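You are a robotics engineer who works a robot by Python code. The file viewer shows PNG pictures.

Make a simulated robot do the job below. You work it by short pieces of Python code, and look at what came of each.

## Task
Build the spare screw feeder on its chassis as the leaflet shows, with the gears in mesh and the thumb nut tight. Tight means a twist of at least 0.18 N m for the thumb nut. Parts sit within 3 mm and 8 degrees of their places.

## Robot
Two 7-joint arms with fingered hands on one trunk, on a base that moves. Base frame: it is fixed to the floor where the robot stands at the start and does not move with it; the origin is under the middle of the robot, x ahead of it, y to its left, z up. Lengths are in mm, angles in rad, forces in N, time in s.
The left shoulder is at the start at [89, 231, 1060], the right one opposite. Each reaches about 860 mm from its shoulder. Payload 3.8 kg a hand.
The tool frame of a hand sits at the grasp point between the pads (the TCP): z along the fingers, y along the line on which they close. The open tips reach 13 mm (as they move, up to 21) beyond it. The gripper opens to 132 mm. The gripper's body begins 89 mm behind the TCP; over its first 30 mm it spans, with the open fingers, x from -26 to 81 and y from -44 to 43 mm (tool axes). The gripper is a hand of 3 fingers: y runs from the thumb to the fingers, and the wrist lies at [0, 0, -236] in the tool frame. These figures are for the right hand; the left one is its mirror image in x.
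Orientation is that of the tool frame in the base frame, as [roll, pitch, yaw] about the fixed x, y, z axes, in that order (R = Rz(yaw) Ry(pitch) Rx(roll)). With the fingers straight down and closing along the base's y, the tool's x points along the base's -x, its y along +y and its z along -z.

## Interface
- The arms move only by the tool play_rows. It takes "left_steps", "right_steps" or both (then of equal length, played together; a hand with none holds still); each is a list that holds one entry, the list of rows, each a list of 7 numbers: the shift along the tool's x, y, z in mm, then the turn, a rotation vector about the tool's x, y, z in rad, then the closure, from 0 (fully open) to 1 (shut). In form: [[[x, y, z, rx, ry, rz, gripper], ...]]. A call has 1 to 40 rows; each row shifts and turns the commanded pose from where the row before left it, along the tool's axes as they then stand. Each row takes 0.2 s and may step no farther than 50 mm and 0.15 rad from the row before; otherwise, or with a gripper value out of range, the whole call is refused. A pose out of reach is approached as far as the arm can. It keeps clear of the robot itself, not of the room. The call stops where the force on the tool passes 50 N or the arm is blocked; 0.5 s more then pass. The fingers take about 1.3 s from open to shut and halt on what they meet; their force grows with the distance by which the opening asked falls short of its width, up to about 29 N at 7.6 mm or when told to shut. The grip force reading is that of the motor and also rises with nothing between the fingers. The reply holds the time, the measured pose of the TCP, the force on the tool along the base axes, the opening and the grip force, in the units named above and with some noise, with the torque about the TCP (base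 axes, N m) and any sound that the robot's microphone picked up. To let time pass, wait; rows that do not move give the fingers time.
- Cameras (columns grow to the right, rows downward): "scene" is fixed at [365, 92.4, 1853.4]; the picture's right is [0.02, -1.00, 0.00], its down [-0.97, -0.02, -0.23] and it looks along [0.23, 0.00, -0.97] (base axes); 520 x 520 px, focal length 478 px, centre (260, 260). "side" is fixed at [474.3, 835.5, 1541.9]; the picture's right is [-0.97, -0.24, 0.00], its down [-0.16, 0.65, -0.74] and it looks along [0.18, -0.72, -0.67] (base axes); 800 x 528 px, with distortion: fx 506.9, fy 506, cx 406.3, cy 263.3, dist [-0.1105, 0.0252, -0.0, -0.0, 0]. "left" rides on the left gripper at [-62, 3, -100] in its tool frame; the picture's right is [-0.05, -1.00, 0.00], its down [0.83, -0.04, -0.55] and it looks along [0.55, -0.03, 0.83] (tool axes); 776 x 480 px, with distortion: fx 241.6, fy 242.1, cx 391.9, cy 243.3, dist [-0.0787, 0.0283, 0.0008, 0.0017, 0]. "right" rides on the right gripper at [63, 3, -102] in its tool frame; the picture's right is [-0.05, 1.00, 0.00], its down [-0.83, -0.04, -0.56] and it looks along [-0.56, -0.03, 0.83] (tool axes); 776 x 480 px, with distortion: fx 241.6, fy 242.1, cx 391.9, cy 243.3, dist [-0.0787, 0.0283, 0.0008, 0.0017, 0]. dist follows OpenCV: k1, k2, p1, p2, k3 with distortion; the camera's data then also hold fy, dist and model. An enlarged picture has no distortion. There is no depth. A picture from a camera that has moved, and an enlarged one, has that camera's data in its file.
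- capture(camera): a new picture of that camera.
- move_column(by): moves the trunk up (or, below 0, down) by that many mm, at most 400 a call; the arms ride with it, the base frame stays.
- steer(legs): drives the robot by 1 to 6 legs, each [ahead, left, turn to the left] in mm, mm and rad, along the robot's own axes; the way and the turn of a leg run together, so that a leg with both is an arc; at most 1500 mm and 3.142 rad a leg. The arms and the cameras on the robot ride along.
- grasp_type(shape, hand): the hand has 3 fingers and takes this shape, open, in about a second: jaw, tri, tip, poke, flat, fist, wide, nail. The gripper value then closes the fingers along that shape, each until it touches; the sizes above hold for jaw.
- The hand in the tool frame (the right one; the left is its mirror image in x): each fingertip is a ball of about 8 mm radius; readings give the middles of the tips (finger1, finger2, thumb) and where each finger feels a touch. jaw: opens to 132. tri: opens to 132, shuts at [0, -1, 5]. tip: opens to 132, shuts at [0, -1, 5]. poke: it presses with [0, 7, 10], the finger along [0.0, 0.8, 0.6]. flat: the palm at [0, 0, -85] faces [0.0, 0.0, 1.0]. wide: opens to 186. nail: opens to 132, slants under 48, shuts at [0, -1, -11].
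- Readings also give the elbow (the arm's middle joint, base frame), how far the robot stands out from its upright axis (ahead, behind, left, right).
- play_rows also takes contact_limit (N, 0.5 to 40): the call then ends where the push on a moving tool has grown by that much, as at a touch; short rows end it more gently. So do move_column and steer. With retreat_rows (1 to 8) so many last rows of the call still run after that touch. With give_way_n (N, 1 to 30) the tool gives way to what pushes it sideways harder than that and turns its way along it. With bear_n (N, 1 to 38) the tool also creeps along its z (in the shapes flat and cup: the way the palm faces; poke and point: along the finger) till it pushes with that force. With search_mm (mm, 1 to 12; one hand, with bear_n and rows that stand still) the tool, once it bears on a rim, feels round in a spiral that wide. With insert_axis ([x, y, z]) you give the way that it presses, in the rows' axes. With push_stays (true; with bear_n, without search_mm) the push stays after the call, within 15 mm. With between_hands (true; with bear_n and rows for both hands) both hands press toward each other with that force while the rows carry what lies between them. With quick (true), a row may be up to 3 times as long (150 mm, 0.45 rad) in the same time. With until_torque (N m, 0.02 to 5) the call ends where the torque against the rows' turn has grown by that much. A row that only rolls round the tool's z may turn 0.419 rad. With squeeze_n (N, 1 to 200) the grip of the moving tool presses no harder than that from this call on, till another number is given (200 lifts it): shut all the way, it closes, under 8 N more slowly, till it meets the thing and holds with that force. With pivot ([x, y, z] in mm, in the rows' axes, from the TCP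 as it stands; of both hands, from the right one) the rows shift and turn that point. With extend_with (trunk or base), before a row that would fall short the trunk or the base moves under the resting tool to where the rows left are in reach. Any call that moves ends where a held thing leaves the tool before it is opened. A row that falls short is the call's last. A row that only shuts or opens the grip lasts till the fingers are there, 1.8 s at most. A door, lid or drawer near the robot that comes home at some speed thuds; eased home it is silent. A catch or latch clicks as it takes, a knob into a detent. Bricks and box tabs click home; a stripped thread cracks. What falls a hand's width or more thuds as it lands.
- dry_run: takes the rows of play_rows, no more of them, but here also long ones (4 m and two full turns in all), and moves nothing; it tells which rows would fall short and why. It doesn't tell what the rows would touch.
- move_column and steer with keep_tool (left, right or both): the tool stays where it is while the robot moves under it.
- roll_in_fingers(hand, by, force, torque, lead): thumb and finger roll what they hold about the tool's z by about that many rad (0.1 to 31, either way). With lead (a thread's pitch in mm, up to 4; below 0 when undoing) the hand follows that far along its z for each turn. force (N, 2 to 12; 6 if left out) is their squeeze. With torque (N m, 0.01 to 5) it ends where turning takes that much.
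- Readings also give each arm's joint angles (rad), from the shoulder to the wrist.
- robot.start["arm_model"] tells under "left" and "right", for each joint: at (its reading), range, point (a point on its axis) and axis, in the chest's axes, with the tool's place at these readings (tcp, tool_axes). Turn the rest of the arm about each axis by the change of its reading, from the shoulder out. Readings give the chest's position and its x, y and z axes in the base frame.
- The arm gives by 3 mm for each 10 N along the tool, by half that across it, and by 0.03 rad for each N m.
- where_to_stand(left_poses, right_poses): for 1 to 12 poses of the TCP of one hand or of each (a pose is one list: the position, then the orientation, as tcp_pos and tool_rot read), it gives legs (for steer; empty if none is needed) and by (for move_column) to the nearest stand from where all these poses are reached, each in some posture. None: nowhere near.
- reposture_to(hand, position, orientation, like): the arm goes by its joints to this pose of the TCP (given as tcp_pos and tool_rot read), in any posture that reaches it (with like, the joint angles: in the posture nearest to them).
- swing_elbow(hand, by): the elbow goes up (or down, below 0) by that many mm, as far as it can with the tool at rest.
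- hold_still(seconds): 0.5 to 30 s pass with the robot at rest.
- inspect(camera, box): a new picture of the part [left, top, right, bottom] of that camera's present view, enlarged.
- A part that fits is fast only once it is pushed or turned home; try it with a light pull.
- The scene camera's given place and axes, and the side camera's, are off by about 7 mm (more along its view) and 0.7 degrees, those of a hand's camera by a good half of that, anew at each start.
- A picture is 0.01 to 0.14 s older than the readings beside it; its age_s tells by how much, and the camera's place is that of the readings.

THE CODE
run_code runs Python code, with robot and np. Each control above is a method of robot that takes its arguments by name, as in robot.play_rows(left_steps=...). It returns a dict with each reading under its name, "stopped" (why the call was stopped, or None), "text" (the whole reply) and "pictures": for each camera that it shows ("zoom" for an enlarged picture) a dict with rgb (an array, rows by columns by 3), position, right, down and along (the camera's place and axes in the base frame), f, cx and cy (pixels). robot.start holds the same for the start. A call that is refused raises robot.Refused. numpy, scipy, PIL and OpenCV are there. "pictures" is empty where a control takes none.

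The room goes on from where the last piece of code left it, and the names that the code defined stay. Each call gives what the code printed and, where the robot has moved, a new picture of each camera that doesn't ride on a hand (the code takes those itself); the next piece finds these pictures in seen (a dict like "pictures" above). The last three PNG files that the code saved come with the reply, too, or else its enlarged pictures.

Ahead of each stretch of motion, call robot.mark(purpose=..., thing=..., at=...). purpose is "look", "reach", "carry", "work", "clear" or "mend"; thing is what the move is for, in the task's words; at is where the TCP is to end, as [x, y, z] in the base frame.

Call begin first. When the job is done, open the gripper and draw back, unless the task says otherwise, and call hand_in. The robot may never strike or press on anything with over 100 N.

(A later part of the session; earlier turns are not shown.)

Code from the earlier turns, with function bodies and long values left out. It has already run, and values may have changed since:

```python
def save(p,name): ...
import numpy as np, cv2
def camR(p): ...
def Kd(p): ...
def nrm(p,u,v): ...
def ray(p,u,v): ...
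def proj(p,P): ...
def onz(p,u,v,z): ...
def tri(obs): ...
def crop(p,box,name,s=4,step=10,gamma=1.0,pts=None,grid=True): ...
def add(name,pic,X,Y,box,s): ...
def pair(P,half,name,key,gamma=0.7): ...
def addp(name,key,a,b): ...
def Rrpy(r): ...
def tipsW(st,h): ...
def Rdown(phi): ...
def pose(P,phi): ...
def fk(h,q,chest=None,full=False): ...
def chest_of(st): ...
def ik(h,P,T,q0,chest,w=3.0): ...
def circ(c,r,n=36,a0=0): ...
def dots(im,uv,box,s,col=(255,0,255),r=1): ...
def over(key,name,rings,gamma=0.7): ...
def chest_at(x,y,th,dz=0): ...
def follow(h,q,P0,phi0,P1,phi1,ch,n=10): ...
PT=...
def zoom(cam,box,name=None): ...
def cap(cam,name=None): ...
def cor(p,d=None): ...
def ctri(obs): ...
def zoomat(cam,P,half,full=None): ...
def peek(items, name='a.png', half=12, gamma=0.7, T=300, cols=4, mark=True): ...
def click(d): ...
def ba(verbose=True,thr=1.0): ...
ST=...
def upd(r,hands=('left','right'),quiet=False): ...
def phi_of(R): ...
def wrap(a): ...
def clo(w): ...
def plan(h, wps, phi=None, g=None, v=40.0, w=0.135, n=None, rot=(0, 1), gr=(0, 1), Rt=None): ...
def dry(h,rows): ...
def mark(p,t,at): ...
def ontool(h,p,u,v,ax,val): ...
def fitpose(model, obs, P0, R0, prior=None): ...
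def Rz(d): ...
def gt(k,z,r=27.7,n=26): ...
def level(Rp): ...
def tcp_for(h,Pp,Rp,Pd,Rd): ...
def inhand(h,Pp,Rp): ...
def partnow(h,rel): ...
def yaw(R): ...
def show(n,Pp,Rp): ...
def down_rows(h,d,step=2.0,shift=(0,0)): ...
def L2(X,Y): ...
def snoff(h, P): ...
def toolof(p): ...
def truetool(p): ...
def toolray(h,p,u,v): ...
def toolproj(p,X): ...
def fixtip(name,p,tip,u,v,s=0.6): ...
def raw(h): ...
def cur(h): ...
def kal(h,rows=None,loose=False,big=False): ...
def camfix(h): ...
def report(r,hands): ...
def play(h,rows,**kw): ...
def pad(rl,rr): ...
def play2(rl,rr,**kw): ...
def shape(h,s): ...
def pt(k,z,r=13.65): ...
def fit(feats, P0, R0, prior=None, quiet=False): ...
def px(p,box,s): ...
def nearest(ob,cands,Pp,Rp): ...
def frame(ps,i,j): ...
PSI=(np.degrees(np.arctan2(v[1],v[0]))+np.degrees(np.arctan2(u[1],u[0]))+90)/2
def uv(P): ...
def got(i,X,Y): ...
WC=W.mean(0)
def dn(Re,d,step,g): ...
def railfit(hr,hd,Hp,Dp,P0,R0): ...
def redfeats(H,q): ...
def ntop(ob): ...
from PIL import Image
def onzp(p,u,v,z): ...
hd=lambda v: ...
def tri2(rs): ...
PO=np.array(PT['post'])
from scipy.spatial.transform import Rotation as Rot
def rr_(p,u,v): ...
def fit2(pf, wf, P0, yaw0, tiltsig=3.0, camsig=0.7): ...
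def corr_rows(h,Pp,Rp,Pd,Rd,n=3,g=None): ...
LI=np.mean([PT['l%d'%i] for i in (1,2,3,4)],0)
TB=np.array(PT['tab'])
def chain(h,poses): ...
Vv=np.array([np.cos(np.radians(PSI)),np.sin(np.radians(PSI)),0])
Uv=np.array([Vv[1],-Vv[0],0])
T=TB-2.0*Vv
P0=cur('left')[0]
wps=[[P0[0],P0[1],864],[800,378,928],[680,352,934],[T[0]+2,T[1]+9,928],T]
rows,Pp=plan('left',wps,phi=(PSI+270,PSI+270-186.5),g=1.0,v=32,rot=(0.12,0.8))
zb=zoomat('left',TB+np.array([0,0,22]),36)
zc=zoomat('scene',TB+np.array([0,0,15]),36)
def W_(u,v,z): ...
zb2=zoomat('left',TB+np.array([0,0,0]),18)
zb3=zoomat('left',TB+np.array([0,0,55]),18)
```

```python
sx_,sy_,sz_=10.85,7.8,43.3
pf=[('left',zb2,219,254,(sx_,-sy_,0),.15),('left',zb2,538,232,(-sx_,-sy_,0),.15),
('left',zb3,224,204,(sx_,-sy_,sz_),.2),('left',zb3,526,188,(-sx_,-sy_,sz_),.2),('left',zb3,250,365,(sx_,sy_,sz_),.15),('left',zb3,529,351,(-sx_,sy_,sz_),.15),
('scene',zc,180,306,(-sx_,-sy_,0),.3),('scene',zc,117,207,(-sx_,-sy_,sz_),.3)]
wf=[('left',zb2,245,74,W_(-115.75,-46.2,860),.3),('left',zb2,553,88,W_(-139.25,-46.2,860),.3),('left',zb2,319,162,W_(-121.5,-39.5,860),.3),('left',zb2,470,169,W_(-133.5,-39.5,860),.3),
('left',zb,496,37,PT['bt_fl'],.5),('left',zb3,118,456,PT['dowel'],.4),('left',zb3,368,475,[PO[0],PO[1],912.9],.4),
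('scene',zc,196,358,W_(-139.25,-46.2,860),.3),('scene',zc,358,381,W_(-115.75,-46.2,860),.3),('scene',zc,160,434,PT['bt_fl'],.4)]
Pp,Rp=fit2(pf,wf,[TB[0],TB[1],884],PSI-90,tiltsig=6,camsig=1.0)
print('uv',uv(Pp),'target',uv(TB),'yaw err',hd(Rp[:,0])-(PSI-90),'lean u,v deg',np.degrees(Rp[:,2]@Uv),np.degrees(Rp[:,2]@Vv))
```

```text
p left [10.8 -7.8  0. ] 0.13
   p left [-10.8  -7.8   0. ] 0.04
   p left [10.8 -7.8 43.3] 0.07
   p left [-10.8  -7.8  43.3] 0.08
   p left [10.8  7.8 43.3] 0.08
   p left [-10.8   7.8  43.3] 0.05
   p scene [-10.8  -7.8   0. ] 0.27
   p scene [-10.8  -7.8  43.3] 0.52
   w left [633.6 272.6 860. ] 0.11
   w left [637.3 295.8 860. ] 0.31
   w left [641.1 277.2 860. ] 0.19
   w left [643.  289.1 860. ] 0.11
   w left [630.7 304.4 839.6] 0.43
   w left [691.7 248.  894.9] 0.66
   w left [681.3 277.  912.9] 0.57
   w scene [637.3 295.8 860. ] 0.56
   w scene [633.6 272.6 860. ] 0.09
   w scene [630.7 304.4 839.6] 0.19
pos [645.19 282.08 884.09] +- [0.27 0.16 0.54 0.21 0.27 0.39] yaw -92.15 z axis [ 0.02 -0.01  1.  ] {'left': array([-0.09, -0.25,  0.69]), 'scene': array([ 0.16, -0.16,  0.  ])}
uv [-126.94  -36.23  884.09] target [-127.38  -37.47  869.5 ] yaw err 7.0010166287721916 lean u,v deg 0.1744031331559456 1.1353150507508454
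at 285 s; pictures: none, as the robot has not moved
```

```python
Rd=Rot.from_euler('z',PSI-90-0.5,degrees=True).as_matrix()
rows=corr_rows('left',Pp,Rp,np.array([TB[0],TB[1],872.0]),Rd,3); print(np.round(rows,3))
play('left',rows)
zb2=zoomat('left',TB+np.array([0,0,-4]),18); zb3=zoomat('left',TB+np.array([0,0,44]),20); zc=zoomat('scene',TB+np.array([0,0,8]),30)
gam=lambda p,g_: np.clip(255*(p['rgb']/255.)**g_,0,255).astype(np.uint8)
Image.fromarray(gam(zb2,0.7)).save('za.png'); Image.fromarray(gam(zb3,0.9)).save('zb.png'); Image.fromarray(gam(zc,0.65)).save('zc.png')
```

```text
[[-0.54 -0.23  4.04 -0.    0.01  0.04  1.  ]
 [-0.57 -0.22  4.04 -0.    0.01  0.04  1.  ]
 [-0.61 -0.2   4.03 -0.    0.01  0.04  1.  ]]
t 285.7 stopped: None
  left [642.45 283.   893.85] raw [642.2, 283.5, 893.5] phi -106.3 tilt [ 0.96 -0.41] F [-0.3, -0.1, 0.8] T [-0.02, 0.03, 0.01] w 14.1 gf 5.5 
   q [2.602, 1.237, -1.822, 2.243, -1.192, 1.26, 2.847] tips [[-11.8, 13.1, -11.1], [11.9, 15.3, -11.1], [0.2, -17.6, -12.0]]
  > left_touch: [[-5.1, 12.4, -10.9], [10.9, 9.8, -10.9], [0.5, -11.1, -11.9]]
at 286 s; pictures: scene, side, za.png, zb.png, zc.png
```

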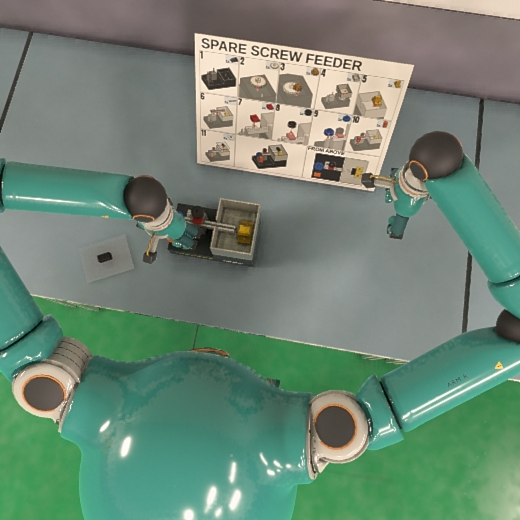

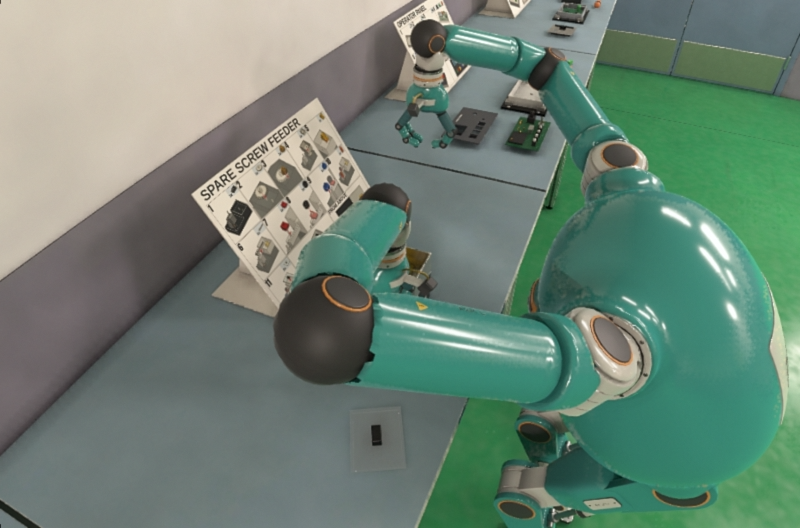

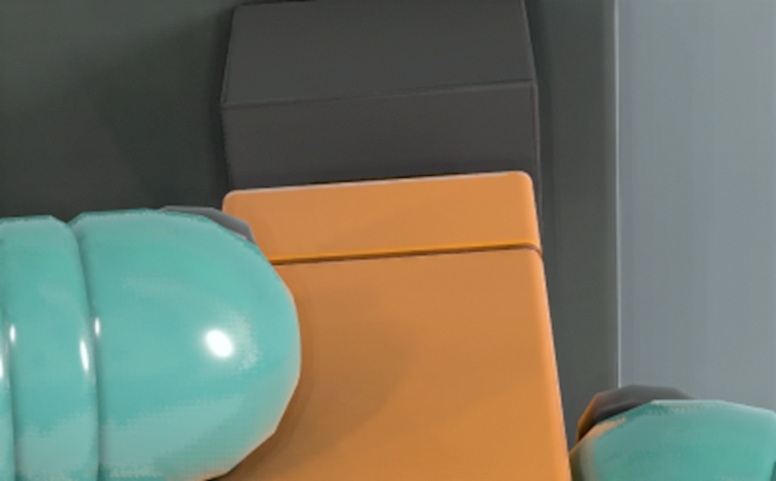

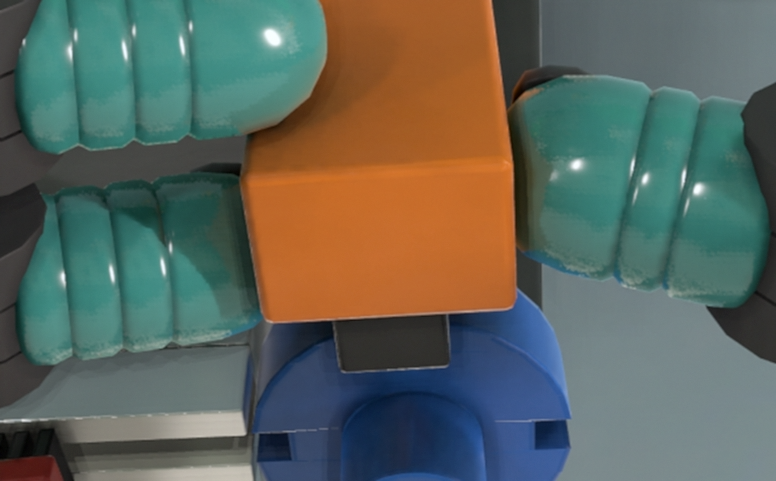

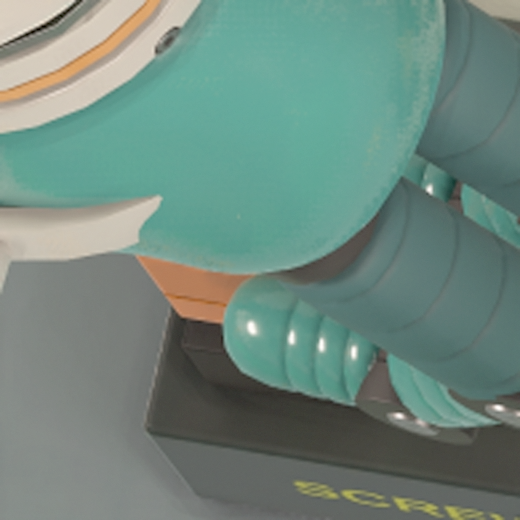

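```python
pf=[('left',zb2,222,192,(sx_,-sy_,0),.15),('left',zb2,530,170,(-sx_,-sy_,0),.15),
('left',zb3,241,174,(sx_,-sy_,sz_),.2),('left',zb3,513,160,(-sx_,-sy_,sz_),.2),('left',zb3,264,323,(sx_,sy_,sz_),.15),('left',zb3,516,310,(-sx_,sy_,sz_),.15),
('scene',zc,180,316,(-sx_,-sy_,0),.3)]
wf=[('left',zb2,221,105,W_(-115.75,-46.2,860),.2),('left',zb2,537,80,W_(-139.25,-46.2,860),.2),
('scene',zc,183,349,W_(-139.25,-46.2,860),.3),('scene',zc,146,429,PT['bt_fl'],.4)]
Pp,Rp=fit2(pf,wf,[TB[0],TB[1],872],PSI-90,tiltsig=6,camsig=0.7)
print('uv',uv(Pp),'target',uv(TB),'yaw err',hd(Rp[:,0])-(PSI-90),'lean u,v deg',np.degrees(Rp[:,2]@Uv),np.degrees(Rp[:,2]@Vv))
```

```text
p left [10.8 -7.8  0. ] 0.08
   p left [-10.8  -7.8   0. ] 0.06
   p left [10.8 -7.8 43.3] 0.18
   p left [-10.8  -7.8  43.3] 0.04
   p left [10.8  7.8 43.3] 0.04
   p left [-10.8   7.8  43.3] 0.1
   p scene [-10.8  -7.8   0. ] 0.35
   w left [633.6 272.6 860. ] 0.15
   w left [637.3 295.8 860. ] 0.2
   w scene [637.3 295.8 860. ] 0.47
   w scene [630.7 304.4 839.6] 0.29
pos [644.43 282.35 871.83] +- [0.3  0.17 0.64 0.22 0.31 0.4 ] yaw -99.3 z axis [-0.01  0.    1.  ] {'left': array([ 0.81, -0.08,  0.08]), 'scene': array([0.26, 0.01, 0.07])}
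uv [-127.07  -37.03  871.83] target [-127.38  -37.47  869.5 ] yaw err -0.1484715467328641 lean u,v deg 0.011781180751778395 -0.45790243150313287
at 286 s; pictures: none, as the robot has not moved
```

```python
Pt,Rt=cur('left')
sh=-0.25*Uv-0.3*Vv+np.array([0,0,-0.8])
rows=[[float(x) for x in Rt.T@sh]+[0,0,0,1.0]]+dn(Rt,12.6,1.4,1.0)
play('left',rows,contact_limit=4)
zb2=zoomat('left',TB+np.array([0,0,-8]),18); zb3=zoomat('left',TB+np.array([0,0,30]),24); zc=zoomat('scene',TB+np.array([0,0,4]),30)
Image.fromarray(gam(zb2,0.7)).save('za.png'); Image.fromarray(gam(zb3,0.9)).save('zb.png'); Image.fromarray(gam(zc,0.65)).save('zc.png')
print([l for l in ST['text'].split('\n') if 'sound' in l or 'hear' in l or 'click' in l])
```

```text
t 287.8 stopped: stopped in row 8 (left hand): the force on the tool changed by as much as was asked; the commanded pose now lies on the row's line, as far along as the tool got
  left [641.91 282.78 888.21] raw [641.9, 283.1, 887.9] phi -106.2 tilt [ 0.92 -0.35] F [-0.3, 0.7, 0.4] T [-0.01, 0.01, 0.01] w 14.2 gf 7.0 
   q [2.59, 1.232, -1.826, 2.25, -1.206, 1.25, 2.857] tips [[-11.8, 13.1, -11.1], [11.9, 15.3, -11.1], [0.2, -17.6, -12.0]]
  > left_touch: [[-5.1, 12.7, -10.6], [11.1, 9.6, -10.6], [1.5, -11.2, -11.6]]
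[]
at 288 s; pictures: scene, side, za.png, zb.png, zc.png
```

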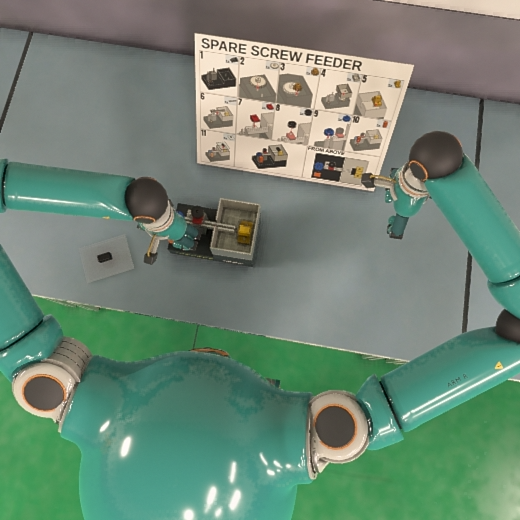

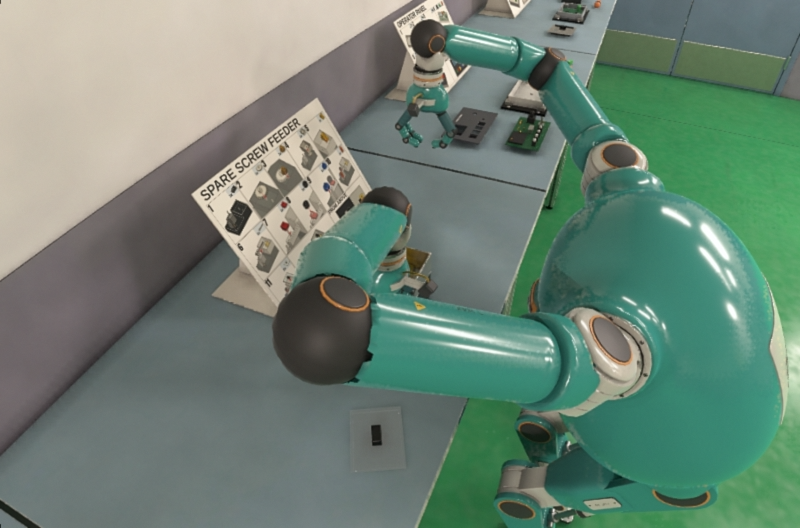

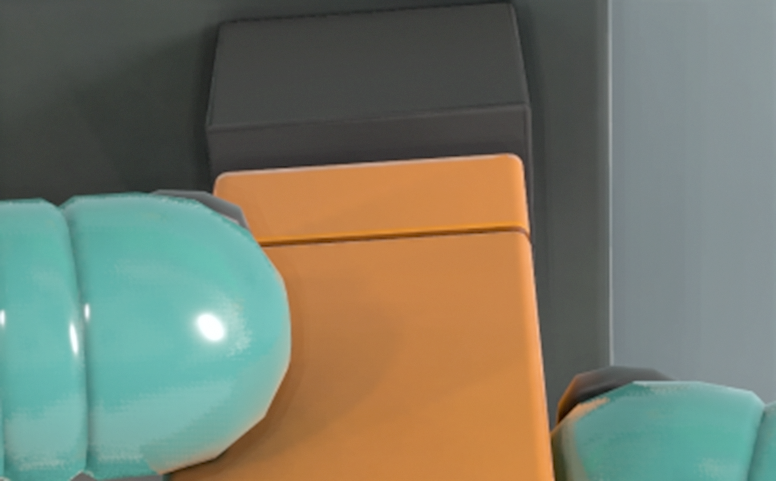

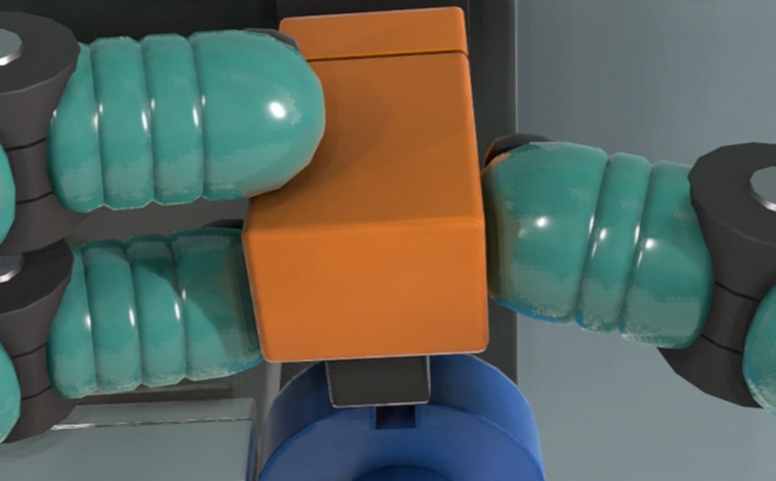

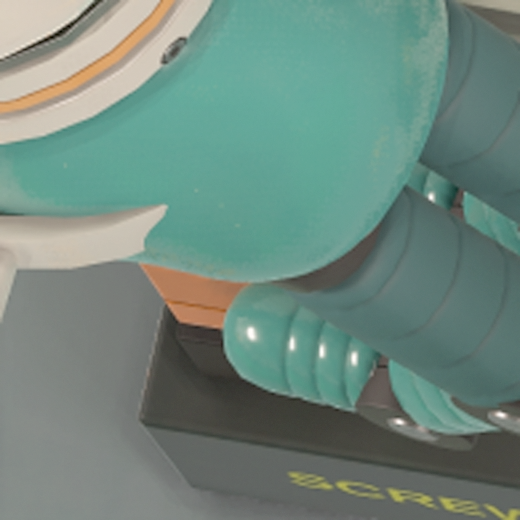

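```python
pf=[('left',zb2,215,174,(sx_,-sy_,0),.15),('left',zb2,521,152,(-sx_,-sy_,0),.15),
('left',zb3,244,232,(sx_,-sy_,sz_),.2),('left',zb3,485,219,(-sx_,-sy_,sz_),.2),('left',zb3,264,362,(sx_,sy_,sz_),.15),('left',zb3,488,351,(-sx_,sy_,sz_),.15),
('scene',zc,179,322,(-sx_,-sy_,0),.3)]
wf=[('left',zb2,205,127,W_(-115.75,-46.2,860),.2),('left',zb2,529,103,W_(-139.25,-46.2,860),.2),
('scene',zc,176,339,W_(-139.25,-46.2,860),.3),('scene',zc,139,419,PT['bt_fl'],.4)]
Pp,Rp=fit2(pf,wf,[TB[0],TB[1],866],PSI-90,tiltsig=6,camsig=0.7)
print('uv',uv(Pp),'target',uv(TB),'yaw err',hd(Rp[:,0])-(PSI-90),'lean u,v deg',np.degrees(Rp[:,2]@Uv),np.degrees(Rp[:,2]@Vv))
```

```text
p left [10.8 -7.8  0. ] 0.1
   p left [-10.8  -7.8   0. ] 0.09
   p left [10.8 -7.8 43.3] 0.14
   p left [-10.8  -7.8  43.3] 0.05
   p left [10.8  7.8 43.3] 0.07
   p left [-10.8   7.8  43.3] 0.06
   p scene [-10.8  -7.8   0. ] 0.32
   w left [633.6 272.6 860. ] 0.22
   w left [637.3 295.8 860. ] 0.14
   w scene [637.3 295.8 860. ] 0.43
   w scene [630.7 304.4 839.6] 0.42
pos [643.87 282.75 866.14] +- [0.31 0.17 0.63 0.22 0.31 0.4 ] yaw -98.79 z axis [-0.01 -0.02  1.  ] {'left': array([ 1.01,  0.76, -0.  ]), 'scene': array([ 0.19, -0.06,  0.04])}
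uv [-127.38  -37.64  866.14] target [-127.38  -37.47  869.5 ] yaw err 0.35824393717501835 lean u,v deg 1.1548969573934273 -0.41587964540175143
at 288 s; pictures: none, as the robot has not moved
```

```python
mark('work','orange sensor',[642,282.8,882])
Pt,Rt=cur('left')
rows=dn(Rt,11,1.1,1.0)
play('left',rows,contact_limit=14,squeeze_n=15)
zb2=zoomat('left',TB+np.array([0,0,-8]),18); zb3=zoomat('left',TB+np.array([0,0,26]),24); zc=zoomat('scene',TB+np.array([0,0,0]),30)
Image.fromarray(gam(zb2,0.7)).save('za.png'); Image.fromarray(gam(zb3,0.9)).save('zb.png'); Image.fromarray(gam(zc,0.65)).save('zc.png')
print([l for l in ST['text'].split('\n') if not l.startswith(('left_','right_','chest','trunk','robot','stands'))])
```

```text
t 289.9 stopped: None
  left [642.44 283.01 882.5 ] raw [643.4, 284.3, 882.8] phi -106.1 tilt [ 1.25 -0.43] F [0.1, 1.9, 10.5] T [0.03, 0.0, 0.02] w 13.2 gf 14.9 
   q [2.574, 1.23, -1.831, 2.253, -1.23, 1.239, 2.864] tips [[-12.0, 8.7, -11.7], [11.6, 15.8, -11.5], [-0.1, -16.8, -13.2]]
  > left_touch: [[-5.4, 8.3, -11.9], [8.2, 10.6, -7.3], [4.7, -11.5, -7.0]]
  > heard: snap
['clock: 289.9', "left joints allow a turn about the tool's z of: [5.934, -0.175]", 'heard: snap']
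at 290 s; pictures: scene, side, za.png, zb.png, zc.png
```

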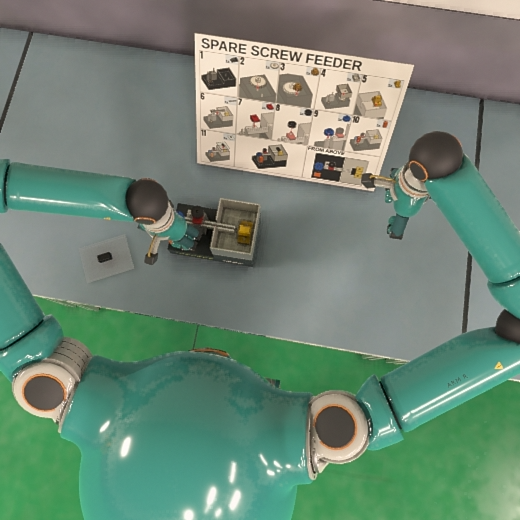

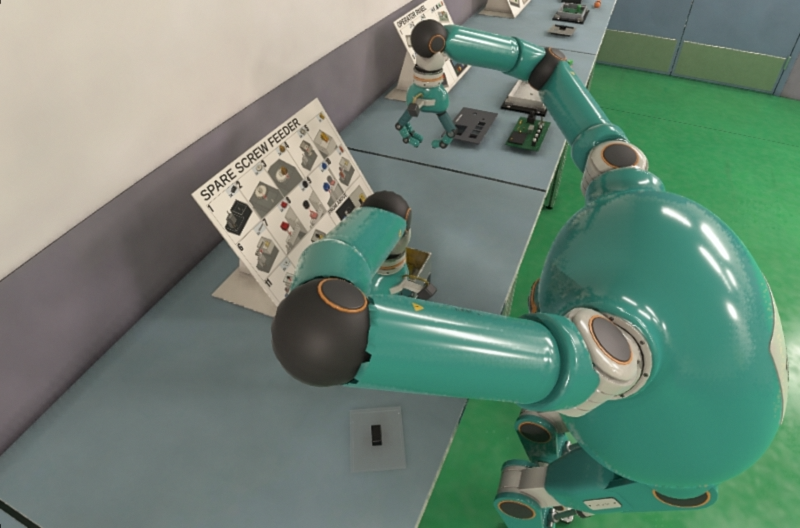

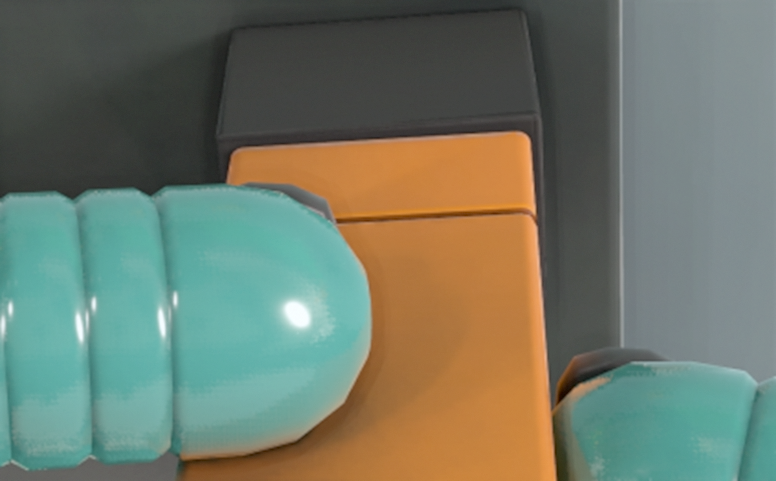

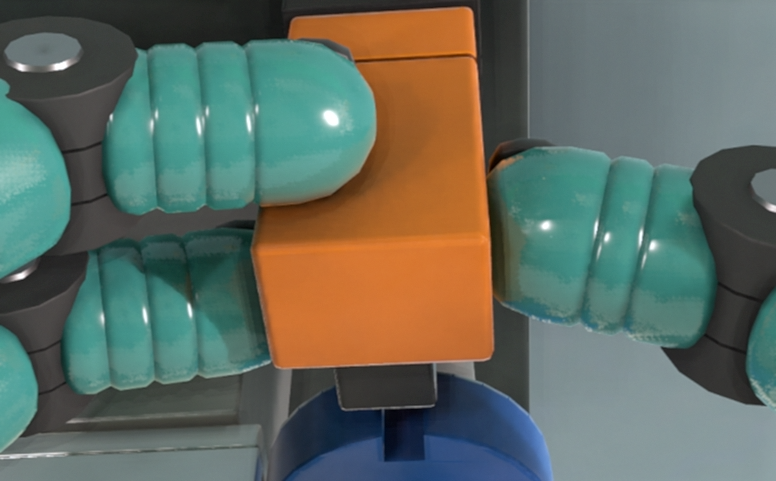

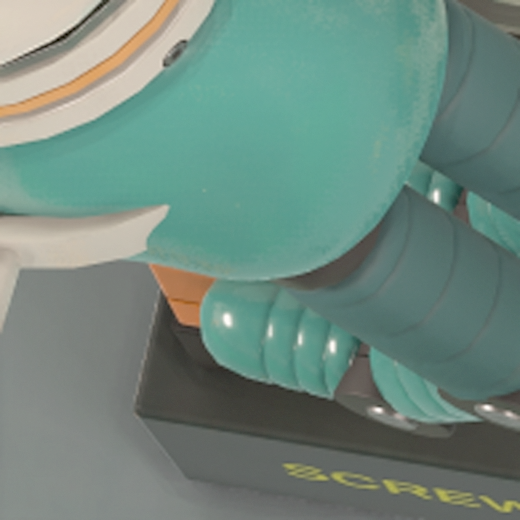

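```python
pf=[('left',zb2,230,149,(sx_,-sy_,0),.15),('left',zb2,530,130,(-sx_,-sy_,0),.15),
('left',zb3,254,249,(sx_,-sy_,sz_),.2),('left',zb3,491,237,(-sx_,-sy_,sz_),.2),('left',zb3,274,369,(sx_,sy_,sz_),.15),('left',zb3,494,360,(-sx_,sy_,sz_),.15),
('scene',zc,179,323,(-sx_,-sy_,0),.3)]
wf=[('left',zb2,217,137,W_(-115.75,-46.2,860),.2),('left',zb2,541,115,W_(-139.25,-46.2,860),.2),
('scene',zc,173,329,W_(-139.25,-46.2,860),.3),('scene',zc,136,410,PT['bt_fl'],.4)]
Pp,Rp=fit2(pf,wf,[TB[0],TB[1],860],PSI-90,tiltsig=6,camsig=0.7)
print('uv',uv(Pp),'target',uv(TB),'yaw err',hd(Rp[:,0])-(PSI-90),'lean u,v deg',np.degrees(Rp[:,2]@Uv),np.degrees(Rp[:,2]@Vv))
za=zoomat('side',LI-np.array([0,0,12]),72); zc=zoomat('scene',LI-np.array([0,0,12]),75)
Image.fromarray(gam(za,0.8)).save('za.png'); Image.fromarray(gam(zc,0.8)).save('zc.png')
z11=zoom('scene',[200,138,236,168],'zb.png')
```

```text
p left [10.8 -7.8  0. ] 0.1
   p left [-10.8  -7.8   0. ] 0.13
   p left [10.8 -7.8 43.3] 0.16
   p left [-10.8  -7.8  43.3] 0.02
   p left [10.8  7.8 43.3] 0.07
   p left [-10.8   7.8  43.3] 0.04
   p scene [-10.8  -7.8   0. ] 0.15
   w left [633.6 272.6 860. ] 0.18
   w left [637.3 295.8 860. ] 0.11
   w scene [637.3 295.8 860. ] 0.31
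   w scene [630.7 304.4 839.6] 0.3
pos [643.48 282.92 861.11] +- [0.3  0.17 0.61 0.23 0.33 0.42] yaw -99.07 z axis [ 0.03 -0.03  1.  ] {'left': array([ 0.24,  0.11, -0.28]), 'scene': array([0.1 , 0.01, 0.03])}
uv [-127.49  -38.05  861.11] target [-127.38  -37.47  869.5 ] yaw err 0.08431941593902081 lean u,v deg 1.4155446313215723 2.2055231266484445
at 290 s; pictures: za.png, zc.png, zb.png
```

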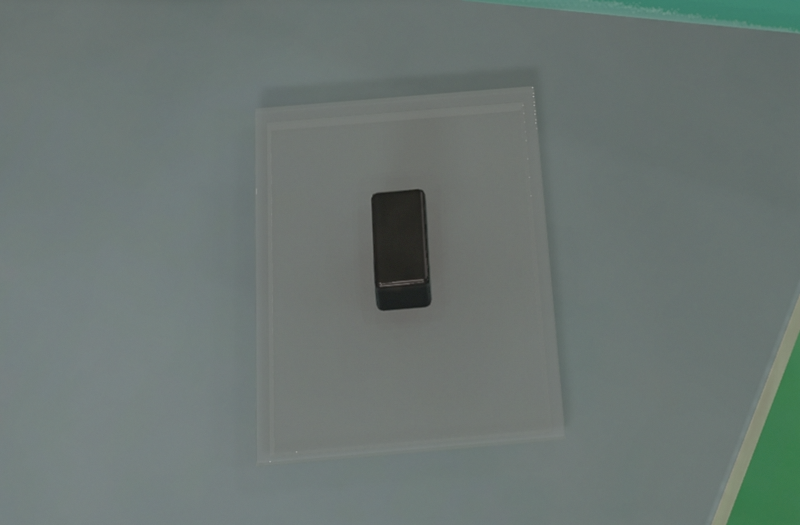

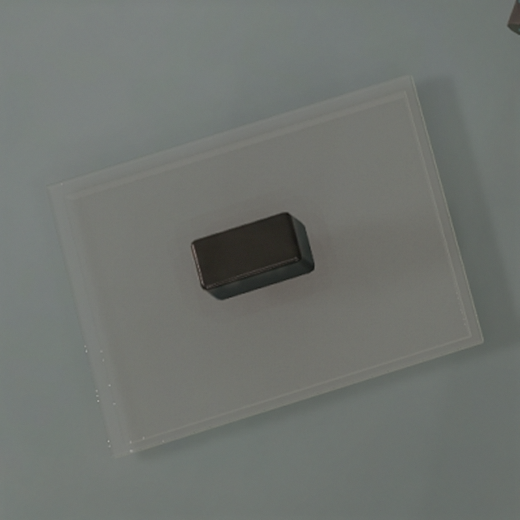

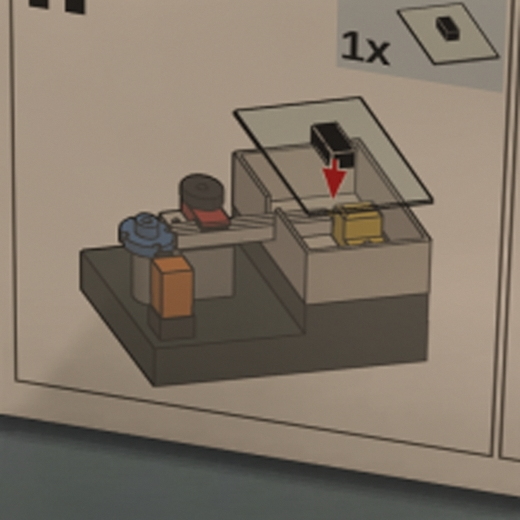

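```python
cS,cD=cor(zc),cor(za)
def t2(a_,b_):
    r1,r2=rr_(cS,*a_),rr_(cD,*b_); X=tri2([r1,r2]); e=X-r1[0]; return X,np.linalg.norm(e-r1[1]*(e@r1[1]))
pl_=[t2((47,185),(257,462)),t2((412,75),(255,108)),t2((483,343),(532,86)),t2((113,458),(564,428))]
hl_=[t2((190,241),(376,287)),t2((290,210),(371,193)),t2((302,261),(424,188)),t2((201,291),(429,281))]
for X,e in pl_+hl_: print(np.round(X,1),round(e,2))
A_=np.array([x for x,e in pl_]);B_=np.array([x for x,e in hl_])
print(A_.mean(0),B_.mean(0),[round(np.linalg.norm(A_[i]-A_[(i+1)%4]),1) for i in range(4)],[round(np.linalg.norm(B_[i]-B_[(i+1)%4]),1) for i in range(4)])
print(hd(A_[0]-A_[1]),hd(A_[3]-A_[2]),hd(A_[3]-A_[0]),hd(A_[2]-A_[1]),hd(B_[0]-B_[1]),hd(B_[3]-B_[2]))
def stretch(p,lo=1,hi=99.5):
    x=p['rgb'].astype(float); x=cv2.GaussianBlur(x,(0,0),0.8); a_,b_=np.percentile(x,[8,hi]); return np.clip((x-a_)/(b_-a_)*255,0,255).astype(np.uint8)
import cv2
Image.fromarray(stretch(za)).save('za.png'); Image.fromarray(stretch(zc)).save('zc.png')
```

```text
[639.1 514.7 805.3] 0.25
[674.1 411.  805.1] 0.2
[594.2 384.1 805.4] 0.43
[559.  486.7 807.5] 0.44
[619.  465.8 820.8] 0.2
[628.7 438.1 820.4] 0.06
[613.9 433.2 820.8] 0.21
[604.6 461.  821.6] 0.13
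[616.59 449.13 805.84] [616.58 449.55 820.9 ] [np.float64(109.4), np.float64(84.3), np.float64(108.5), np.float64(84.9)] [np.float64(29.3), np.float64(15.6), np.float64(29.3), np.float64(15.3)]
108.6322145244013 108.92677392641933 -160.77297212100538 -161.3954276565289 109.27947806403903 108.60611807845122
at 290 s; pictures: za.png, zc.png
```

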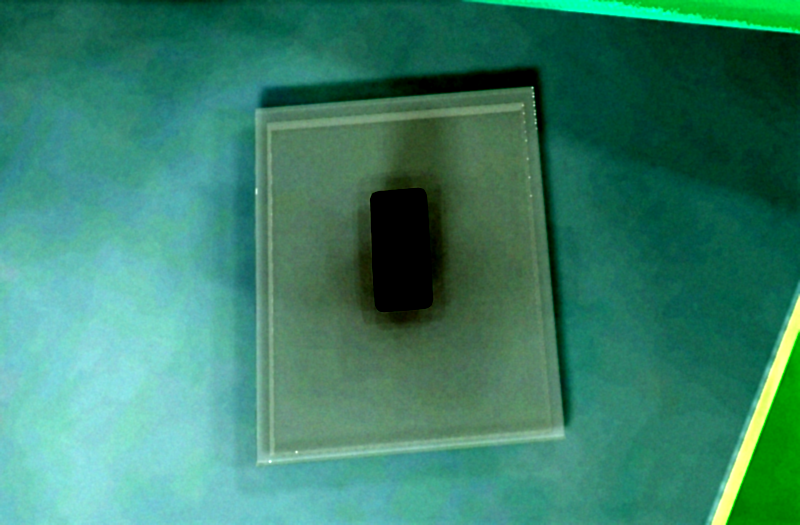

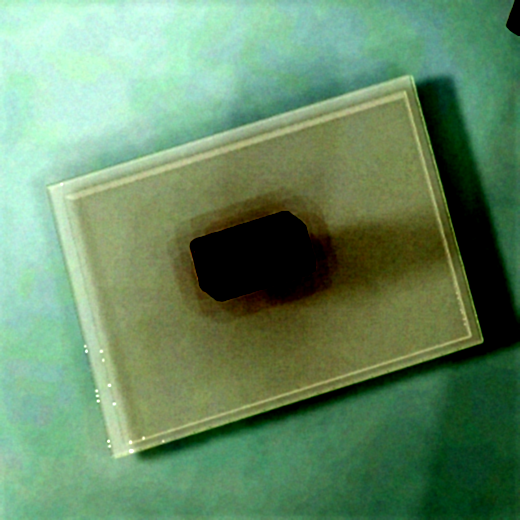

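```python
LI=np.array([616.6,449.4,820.9])
mark('clear','orange sensor',[642.4,283,920])
Pt,Rt=cur('left'); g=clo(33)
play('left',[[float(x) for x in Rt.T@np.array([0,0,3.0])]+[0,0,0,1.0],[0,0,0,0,0,0,g],[0,0,0,0,0,0,g]])
P0=cur('left')[0]
mark('reach','lid',[LI[0],LI[1],838])
wps=[[P0[0],P0[1],922],[630,375,912],[LI[0],LI[1]-6,862],[LI[0],LI[1],838]]
rows,Pp=plan('left',wps,phi=(198.9,198.9-(hd(cur('left')[1][:,1])%360)),g=clo(30),v=32,rot=(0.2,0.9))
print(len(rows),np.round(Pp,1)); dry('left',rows)
```

```text
t 291.6 stopped: None
  left [642.32 283.08 880.79] raw [641.5, 283.4, 880.5] phi -106.2 tilt [ 0.94 -0.37] F [0.0, -0.8, 0.0] T [-0.01, 0.0, 0.02] w 33.6 gf 0.0 
   q [2.571, 1.229, -1.831, 2.255, -1.23, 1.236, 2.868] tips [[-11.6, 23.6, -11.6], [12.3, 24.2, -10.8], [-0.5, -25.4, -12.0]]
  > left_mean force: [-0.52, -0.06, -0.19]
  > right_mean force: [-0.07, -0.05, 0.3]
12 [[642.3 283.1 880.8]
 [642.3 283.1 885.4]
 [642.3 283.1 899.1]
 [642.3 283.1 922. ]
 [638.9 310.3 919.9]
 [635.4 337.5 917.3]
 [631.6 364.5 913.9]
 [627.1 390.6 906.8]
 [622.2 414.  893.3]
 [617.9 434.4 875.5]
 [616.6 445.8 855.9]
 [616.6 449.1 842.6]
 [616.6 449.4 838. ]]
dry: every row is in reach
left fingertips at the last pose, as now bent (base frame): [[590.0, 454.0, 848.0], [598.0, 431.0, 848.0], [642.0, 458.0, 849.0]]
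at 292 s; pictures: scene, side
```

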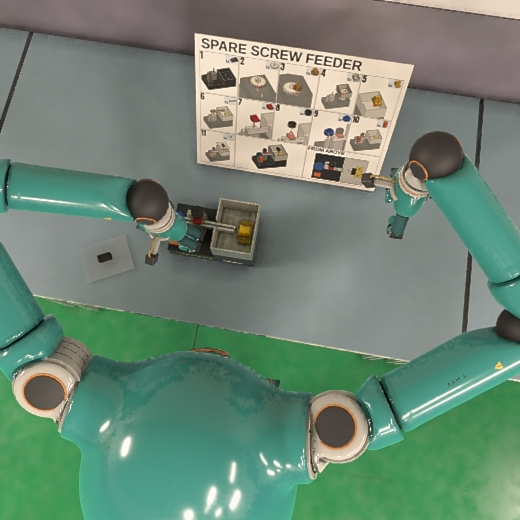

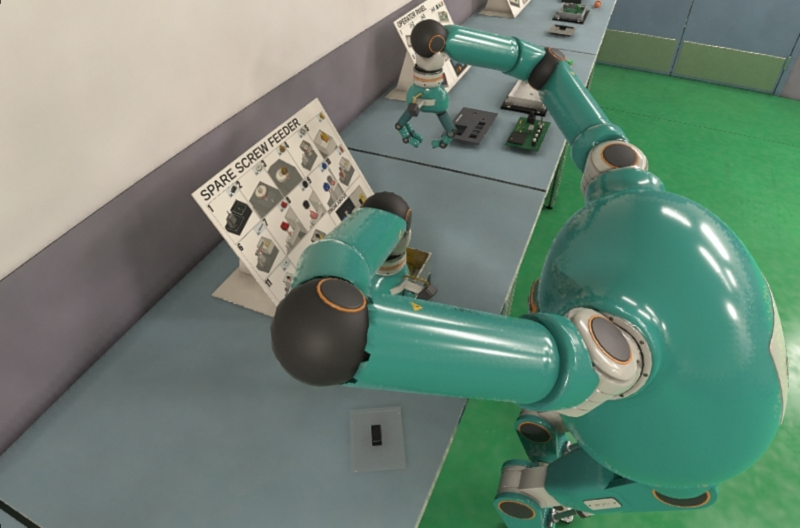

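```python
zq2=zoomat('left',TB+np.array([0,0,-8]),18); zq3=zoomat('left',TB+np.array([0,0,22]),26)
Image.fromarray(np.vstack([gam(zq2,0.7),gam(zq3,0.9)])).save('za.png')
play('left',rows)
zb=zoomat('left',LI-np.array([0,0,6]),30); Image.fromarray(gam(zb,0.7)).save('zb.png')
zc=zoomat('scene',(PO+TB)/2+np.array([0,0,5]),45); Image.fromarray(gam(zc,0.8)).save('zc.png')
```

```text
t 294.3 stopped: None
  left [617.51 449.54 837.28] raw [618.0, 450.1, 837.1] phi -161.5 tilt [-0.05 -0.18] F [-0.4, 0.4, 0.2] T [0.01, 0.04, 0.01] w 31.5 gf 0.0 
   q [2.391, 1.848, -1.862, 2.48, -1.419, 1.347, 1.546] tips [[-11.6, 23.6, -11.6], [12.3, 24.2, -10.8], [0.1, -24.5, -11.6]]
at 294 s; pictures: scene, side, za.png, zb.png, zc.png
```

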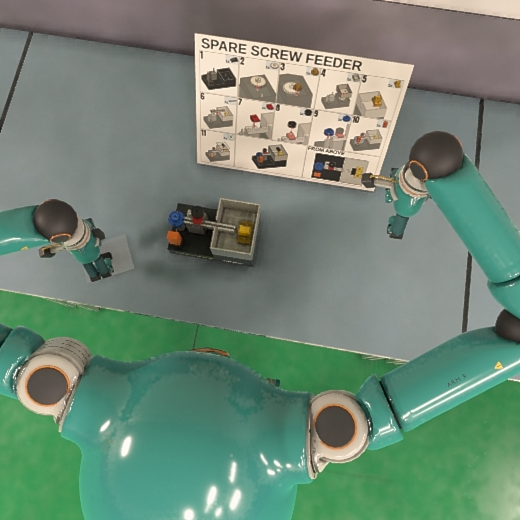

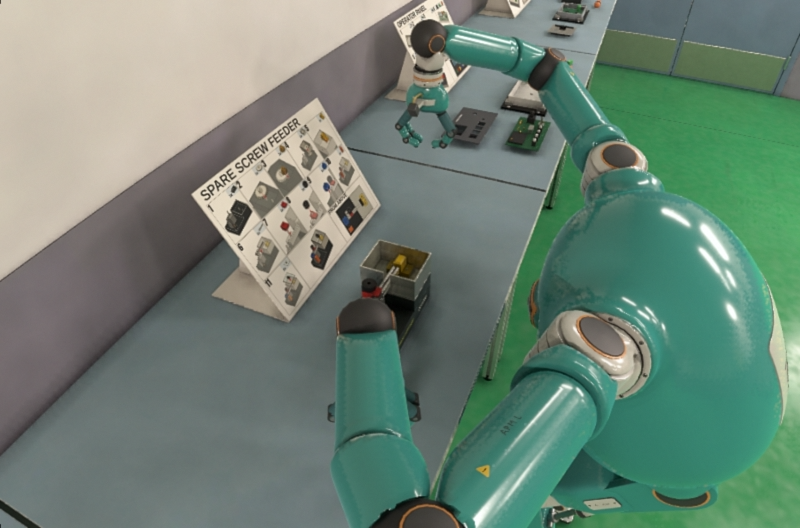

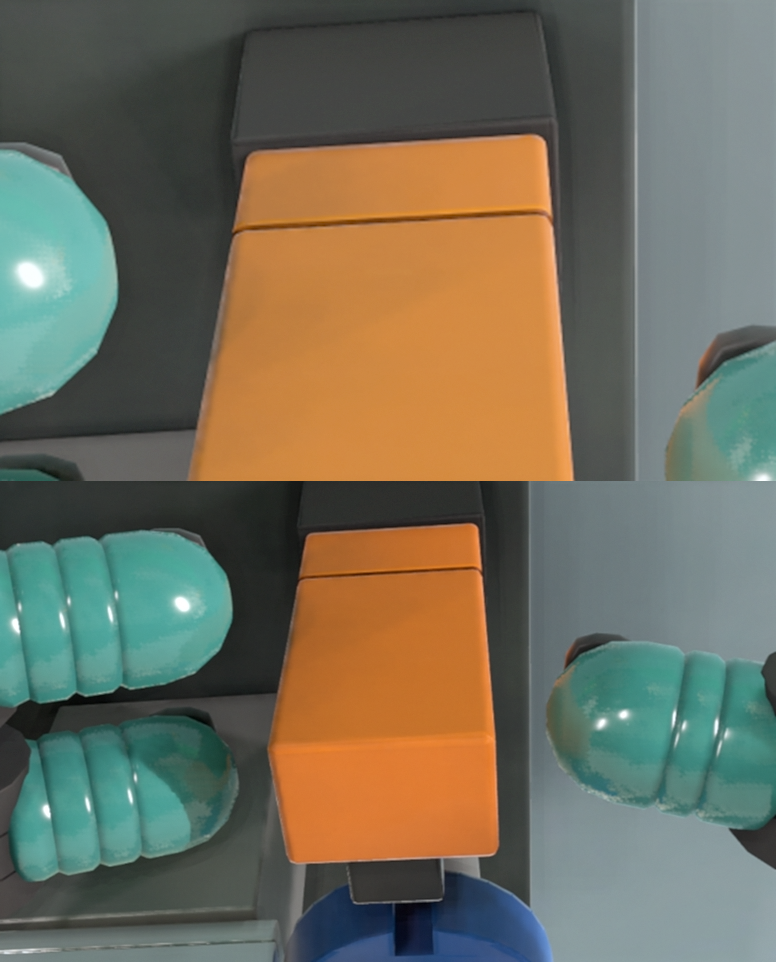

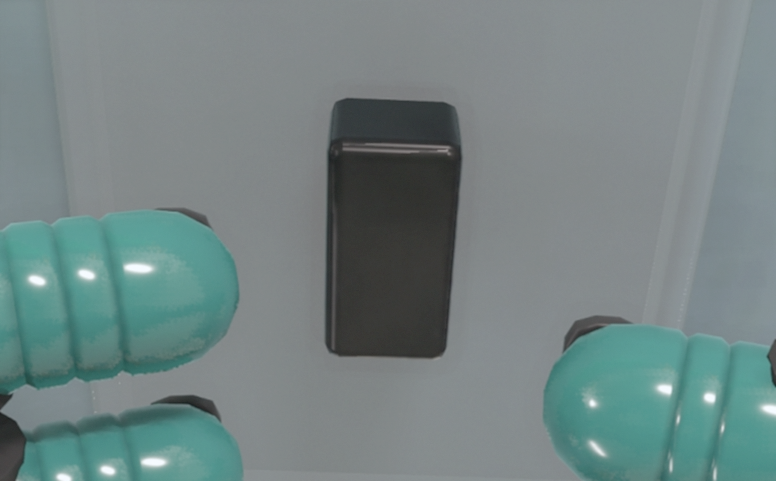

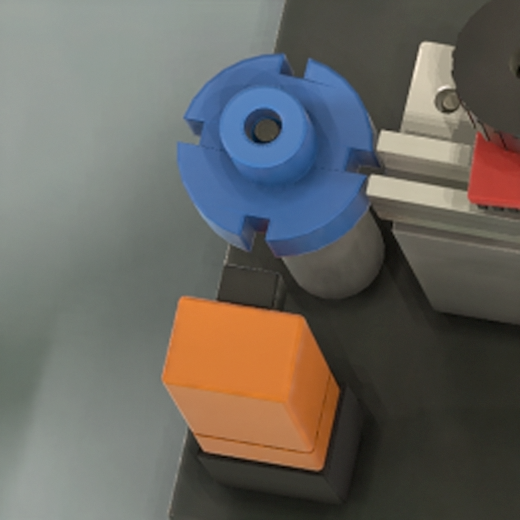

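```python
pf=[('left',zq2,246,153,(sx_,-sy_,0),.15),('left',zq2,545,134,(-sx_,-sy_,0),.15),
('left',zq3,270,748-481,(sx_,-sy_,sz_),.2),('left',zq3,496,738-481,(-sx_,-sy_,sz_),.2),('left',zq3,288,864-481,(sx_,sy_,sz_),.15),('left',zq3,498,855-481,(-sx_,sy_,sz_),.15),
('scene',zc,202,451,(-sx_,-sy_,0),.2),('scene',zc,322,471,(sx_,-sy_,0),.2),('scene',zc,162,382,(-sx_,-sy_,sz_),.2),('scene',zc,181,296,(-sx_,sy_,sz_),.2),('scene',zc,304,315,(sx_,sy_,sz_),.2),('scene',zc,287,402,(sx_,-sy_,sz_),.2)]
wf=[('left',zq2,232,141,W_(-115.75,-46.2,860),.2),('left',zq2,556,118,W_(-139.25,-46.2,860),.2),('scene',zc,196,456,W_(-139.25,-46.2,860),.3),('scene',zc,266,126,[PO[0],PO[1],912.9],.3)]
import io,contextlib
with contextlib.redirect_stdout(io.StringIO()): Pp,Rp=fit2(pf,wf,[TB[0],TB[1],860],PSI-90,tiltsig=6,camsig=0.7)
print('sensor uv',uv(Pp),'yaw err',hd(Rp[:,0])-(PSI-90),'lean',np.degrees(Rp[:,2]@Uv),np.degrees(Rp[:,2]@Vv))
q=np.array([ontool('left',zb,*p_,2,16.4) for p_ in ((328,143),(462,148),(446,357),(325,355))]); print(np.round(q,2),q.mean(0))
c=cor(zb); qw=np.array([onz(c,*p_,820.9) for p_ in ((328,143),(462,148),(446,357),(325,355))]); print(qw.mean(0),hd(qw[0]-qw[3]),hd(qw[1]-qw[2]))
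yh=np.array([np.cos(np.radians(198.9)),np.sin(np.radians(198.9)),0])
T=qw.mean(0)+0.7*yh; T[2]=804.8
mark('reach','lid',list(T))
rows,Pp_=plan('left',[T],phi=198.9,g=clo(28),n=6); dry('left',rows)
play('left',rows,contact_limit=3)
zb=zoomat('left',LI-np.array([0,0,6]),30); Image.fromarray(gam(zb,0.7)).save('zb.png')
```

```text
sensor uv [-127.59  -37.98  861.25] yaw err 0.49688707525689324 lean 1.692829851367343 0.861456191946434
[[-16.08   8.04  16.4 ]
 [-16.15  -7.29  16.4 ]
 [ 12.36  -7.5   16.4 ]
 [ 12.72   7.96  16.4 ]] [-1.79  0.3  16.4 ]
[616.34 450.59 820.9 ] 108.78032510608492 109.05977884474568
dry: every row is in reach
left fingertips at the last pose, as now bent (base frame): [[589.0, 454.0, 816.0], [596.0, 432.0, 816.0], [638.0, 459.0, 817.0]]
t 296.3 stopped: None
  left [616.08 450.96 804.35] raw [616.0, 452.5, 803.9] phi -160.9 tilt [-0.03  0.33] F [0.4, -0.6, -0.1] T [0.0, -0.02, -0.01] w 28.9 gf 0.1 
   q [2.299, 1.815, -1.901, 2.494, -1.534, 1.267, 1.597] tips [[-12.0, 21.7, -11.3], [11.5, 21.9, -10.5], [0.1, -24.5, -11.6]]
at 296 s; pictures: scene, side, zb.png
```

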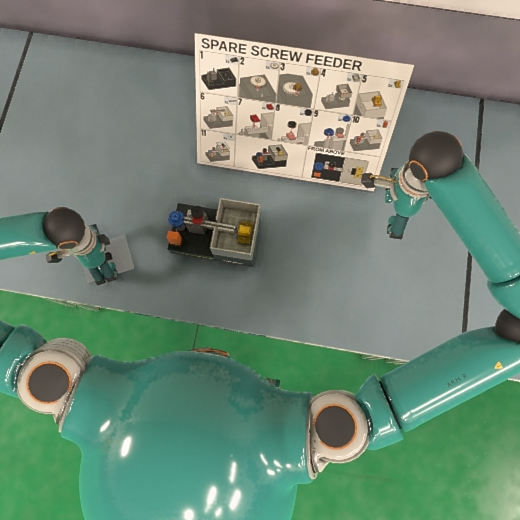

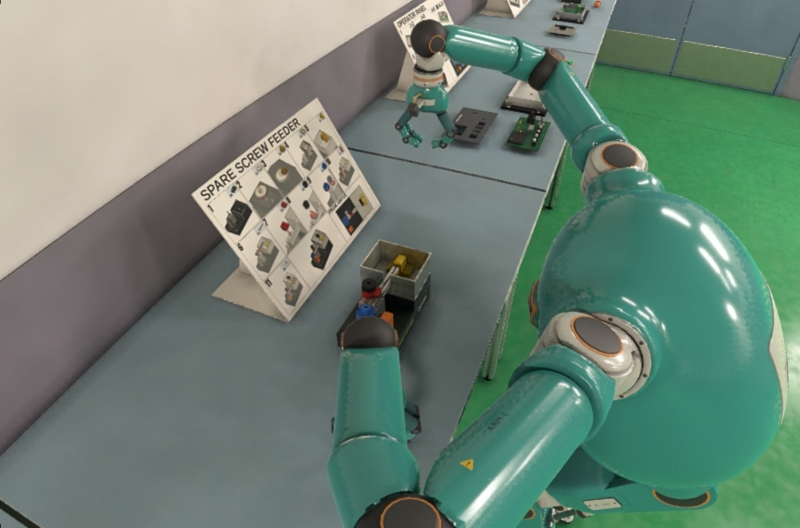

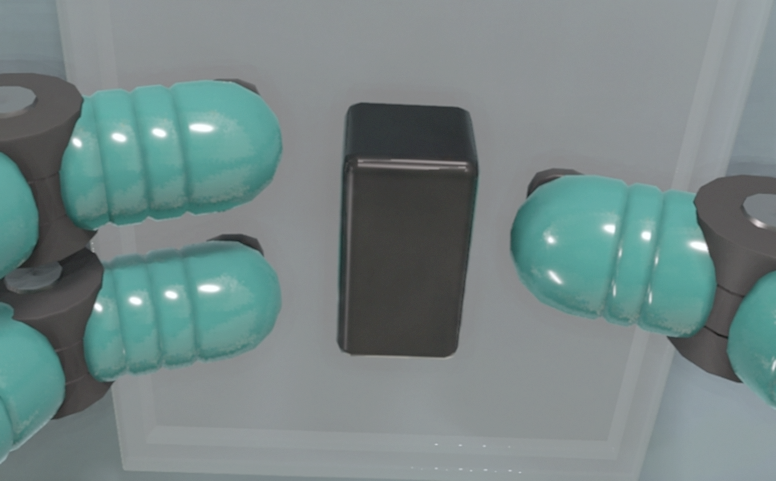

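```python
q=np.array([ontool('left',zb,*p_,2,-16.5) for p_ in ((342,157),(479,162),(458,358),(337,355))]); print(np.round(q,2),q.mean(0))
m=q.mean(0); sx=float(np.clip(m[0],-2,2)); sy=float(np.clip(m[1]+0.7,-2,2))
play('left',[[sx,sy,0,0,0,0,clo(23)]]+[[0,0,0,0,0,0,1.0]]*3,squeeze_n=12)
zb=zoomat('left',LI-np.array([0,0,6]),30); Image.fromarray(gam(zb,0.7)).save('zb.png')
pl=cap('left','l.png')
```

```text
[[-14.29   6.5  -16.5 ]
 [-14.31  -8.92 -16.5 ]
 [ 15.13  -9.02 -16.5 ]
 [ 15.26   6.64 -16.5 ]] [  0.45  -1.2  -16.5 ]
t 298.3 stopped: None
  left [616.28 450.58 804.18] raw [615.4, 451.3, 804.1] phi -160.9 tilt [-0.11  0.3 ] F [-0.5, 0.4, 0.4] T [-0.02, 0.0, -0.02] w 12.3 gf 12.2 
   q [2.299, 1.813, -1.901, 2.491, -1.532, 1.265, 1.595] tips [[-11.3, 13.5, -11.2], [11.6, 12.8, -10.9], [0.7, -14.8, -13.0]]
  > left_mean force: [-0.06, -0.1, 0.04]
  > left_touch: [[-11.0, 7.5, -10.9], [12.6, 7.2, -11.1], [0.1, -9.6, -11.9]]
  > right_mean force: [-0.08, -0.17, 0.37]
at 298 s; pictures: scene, side, zb.png, l.png
```

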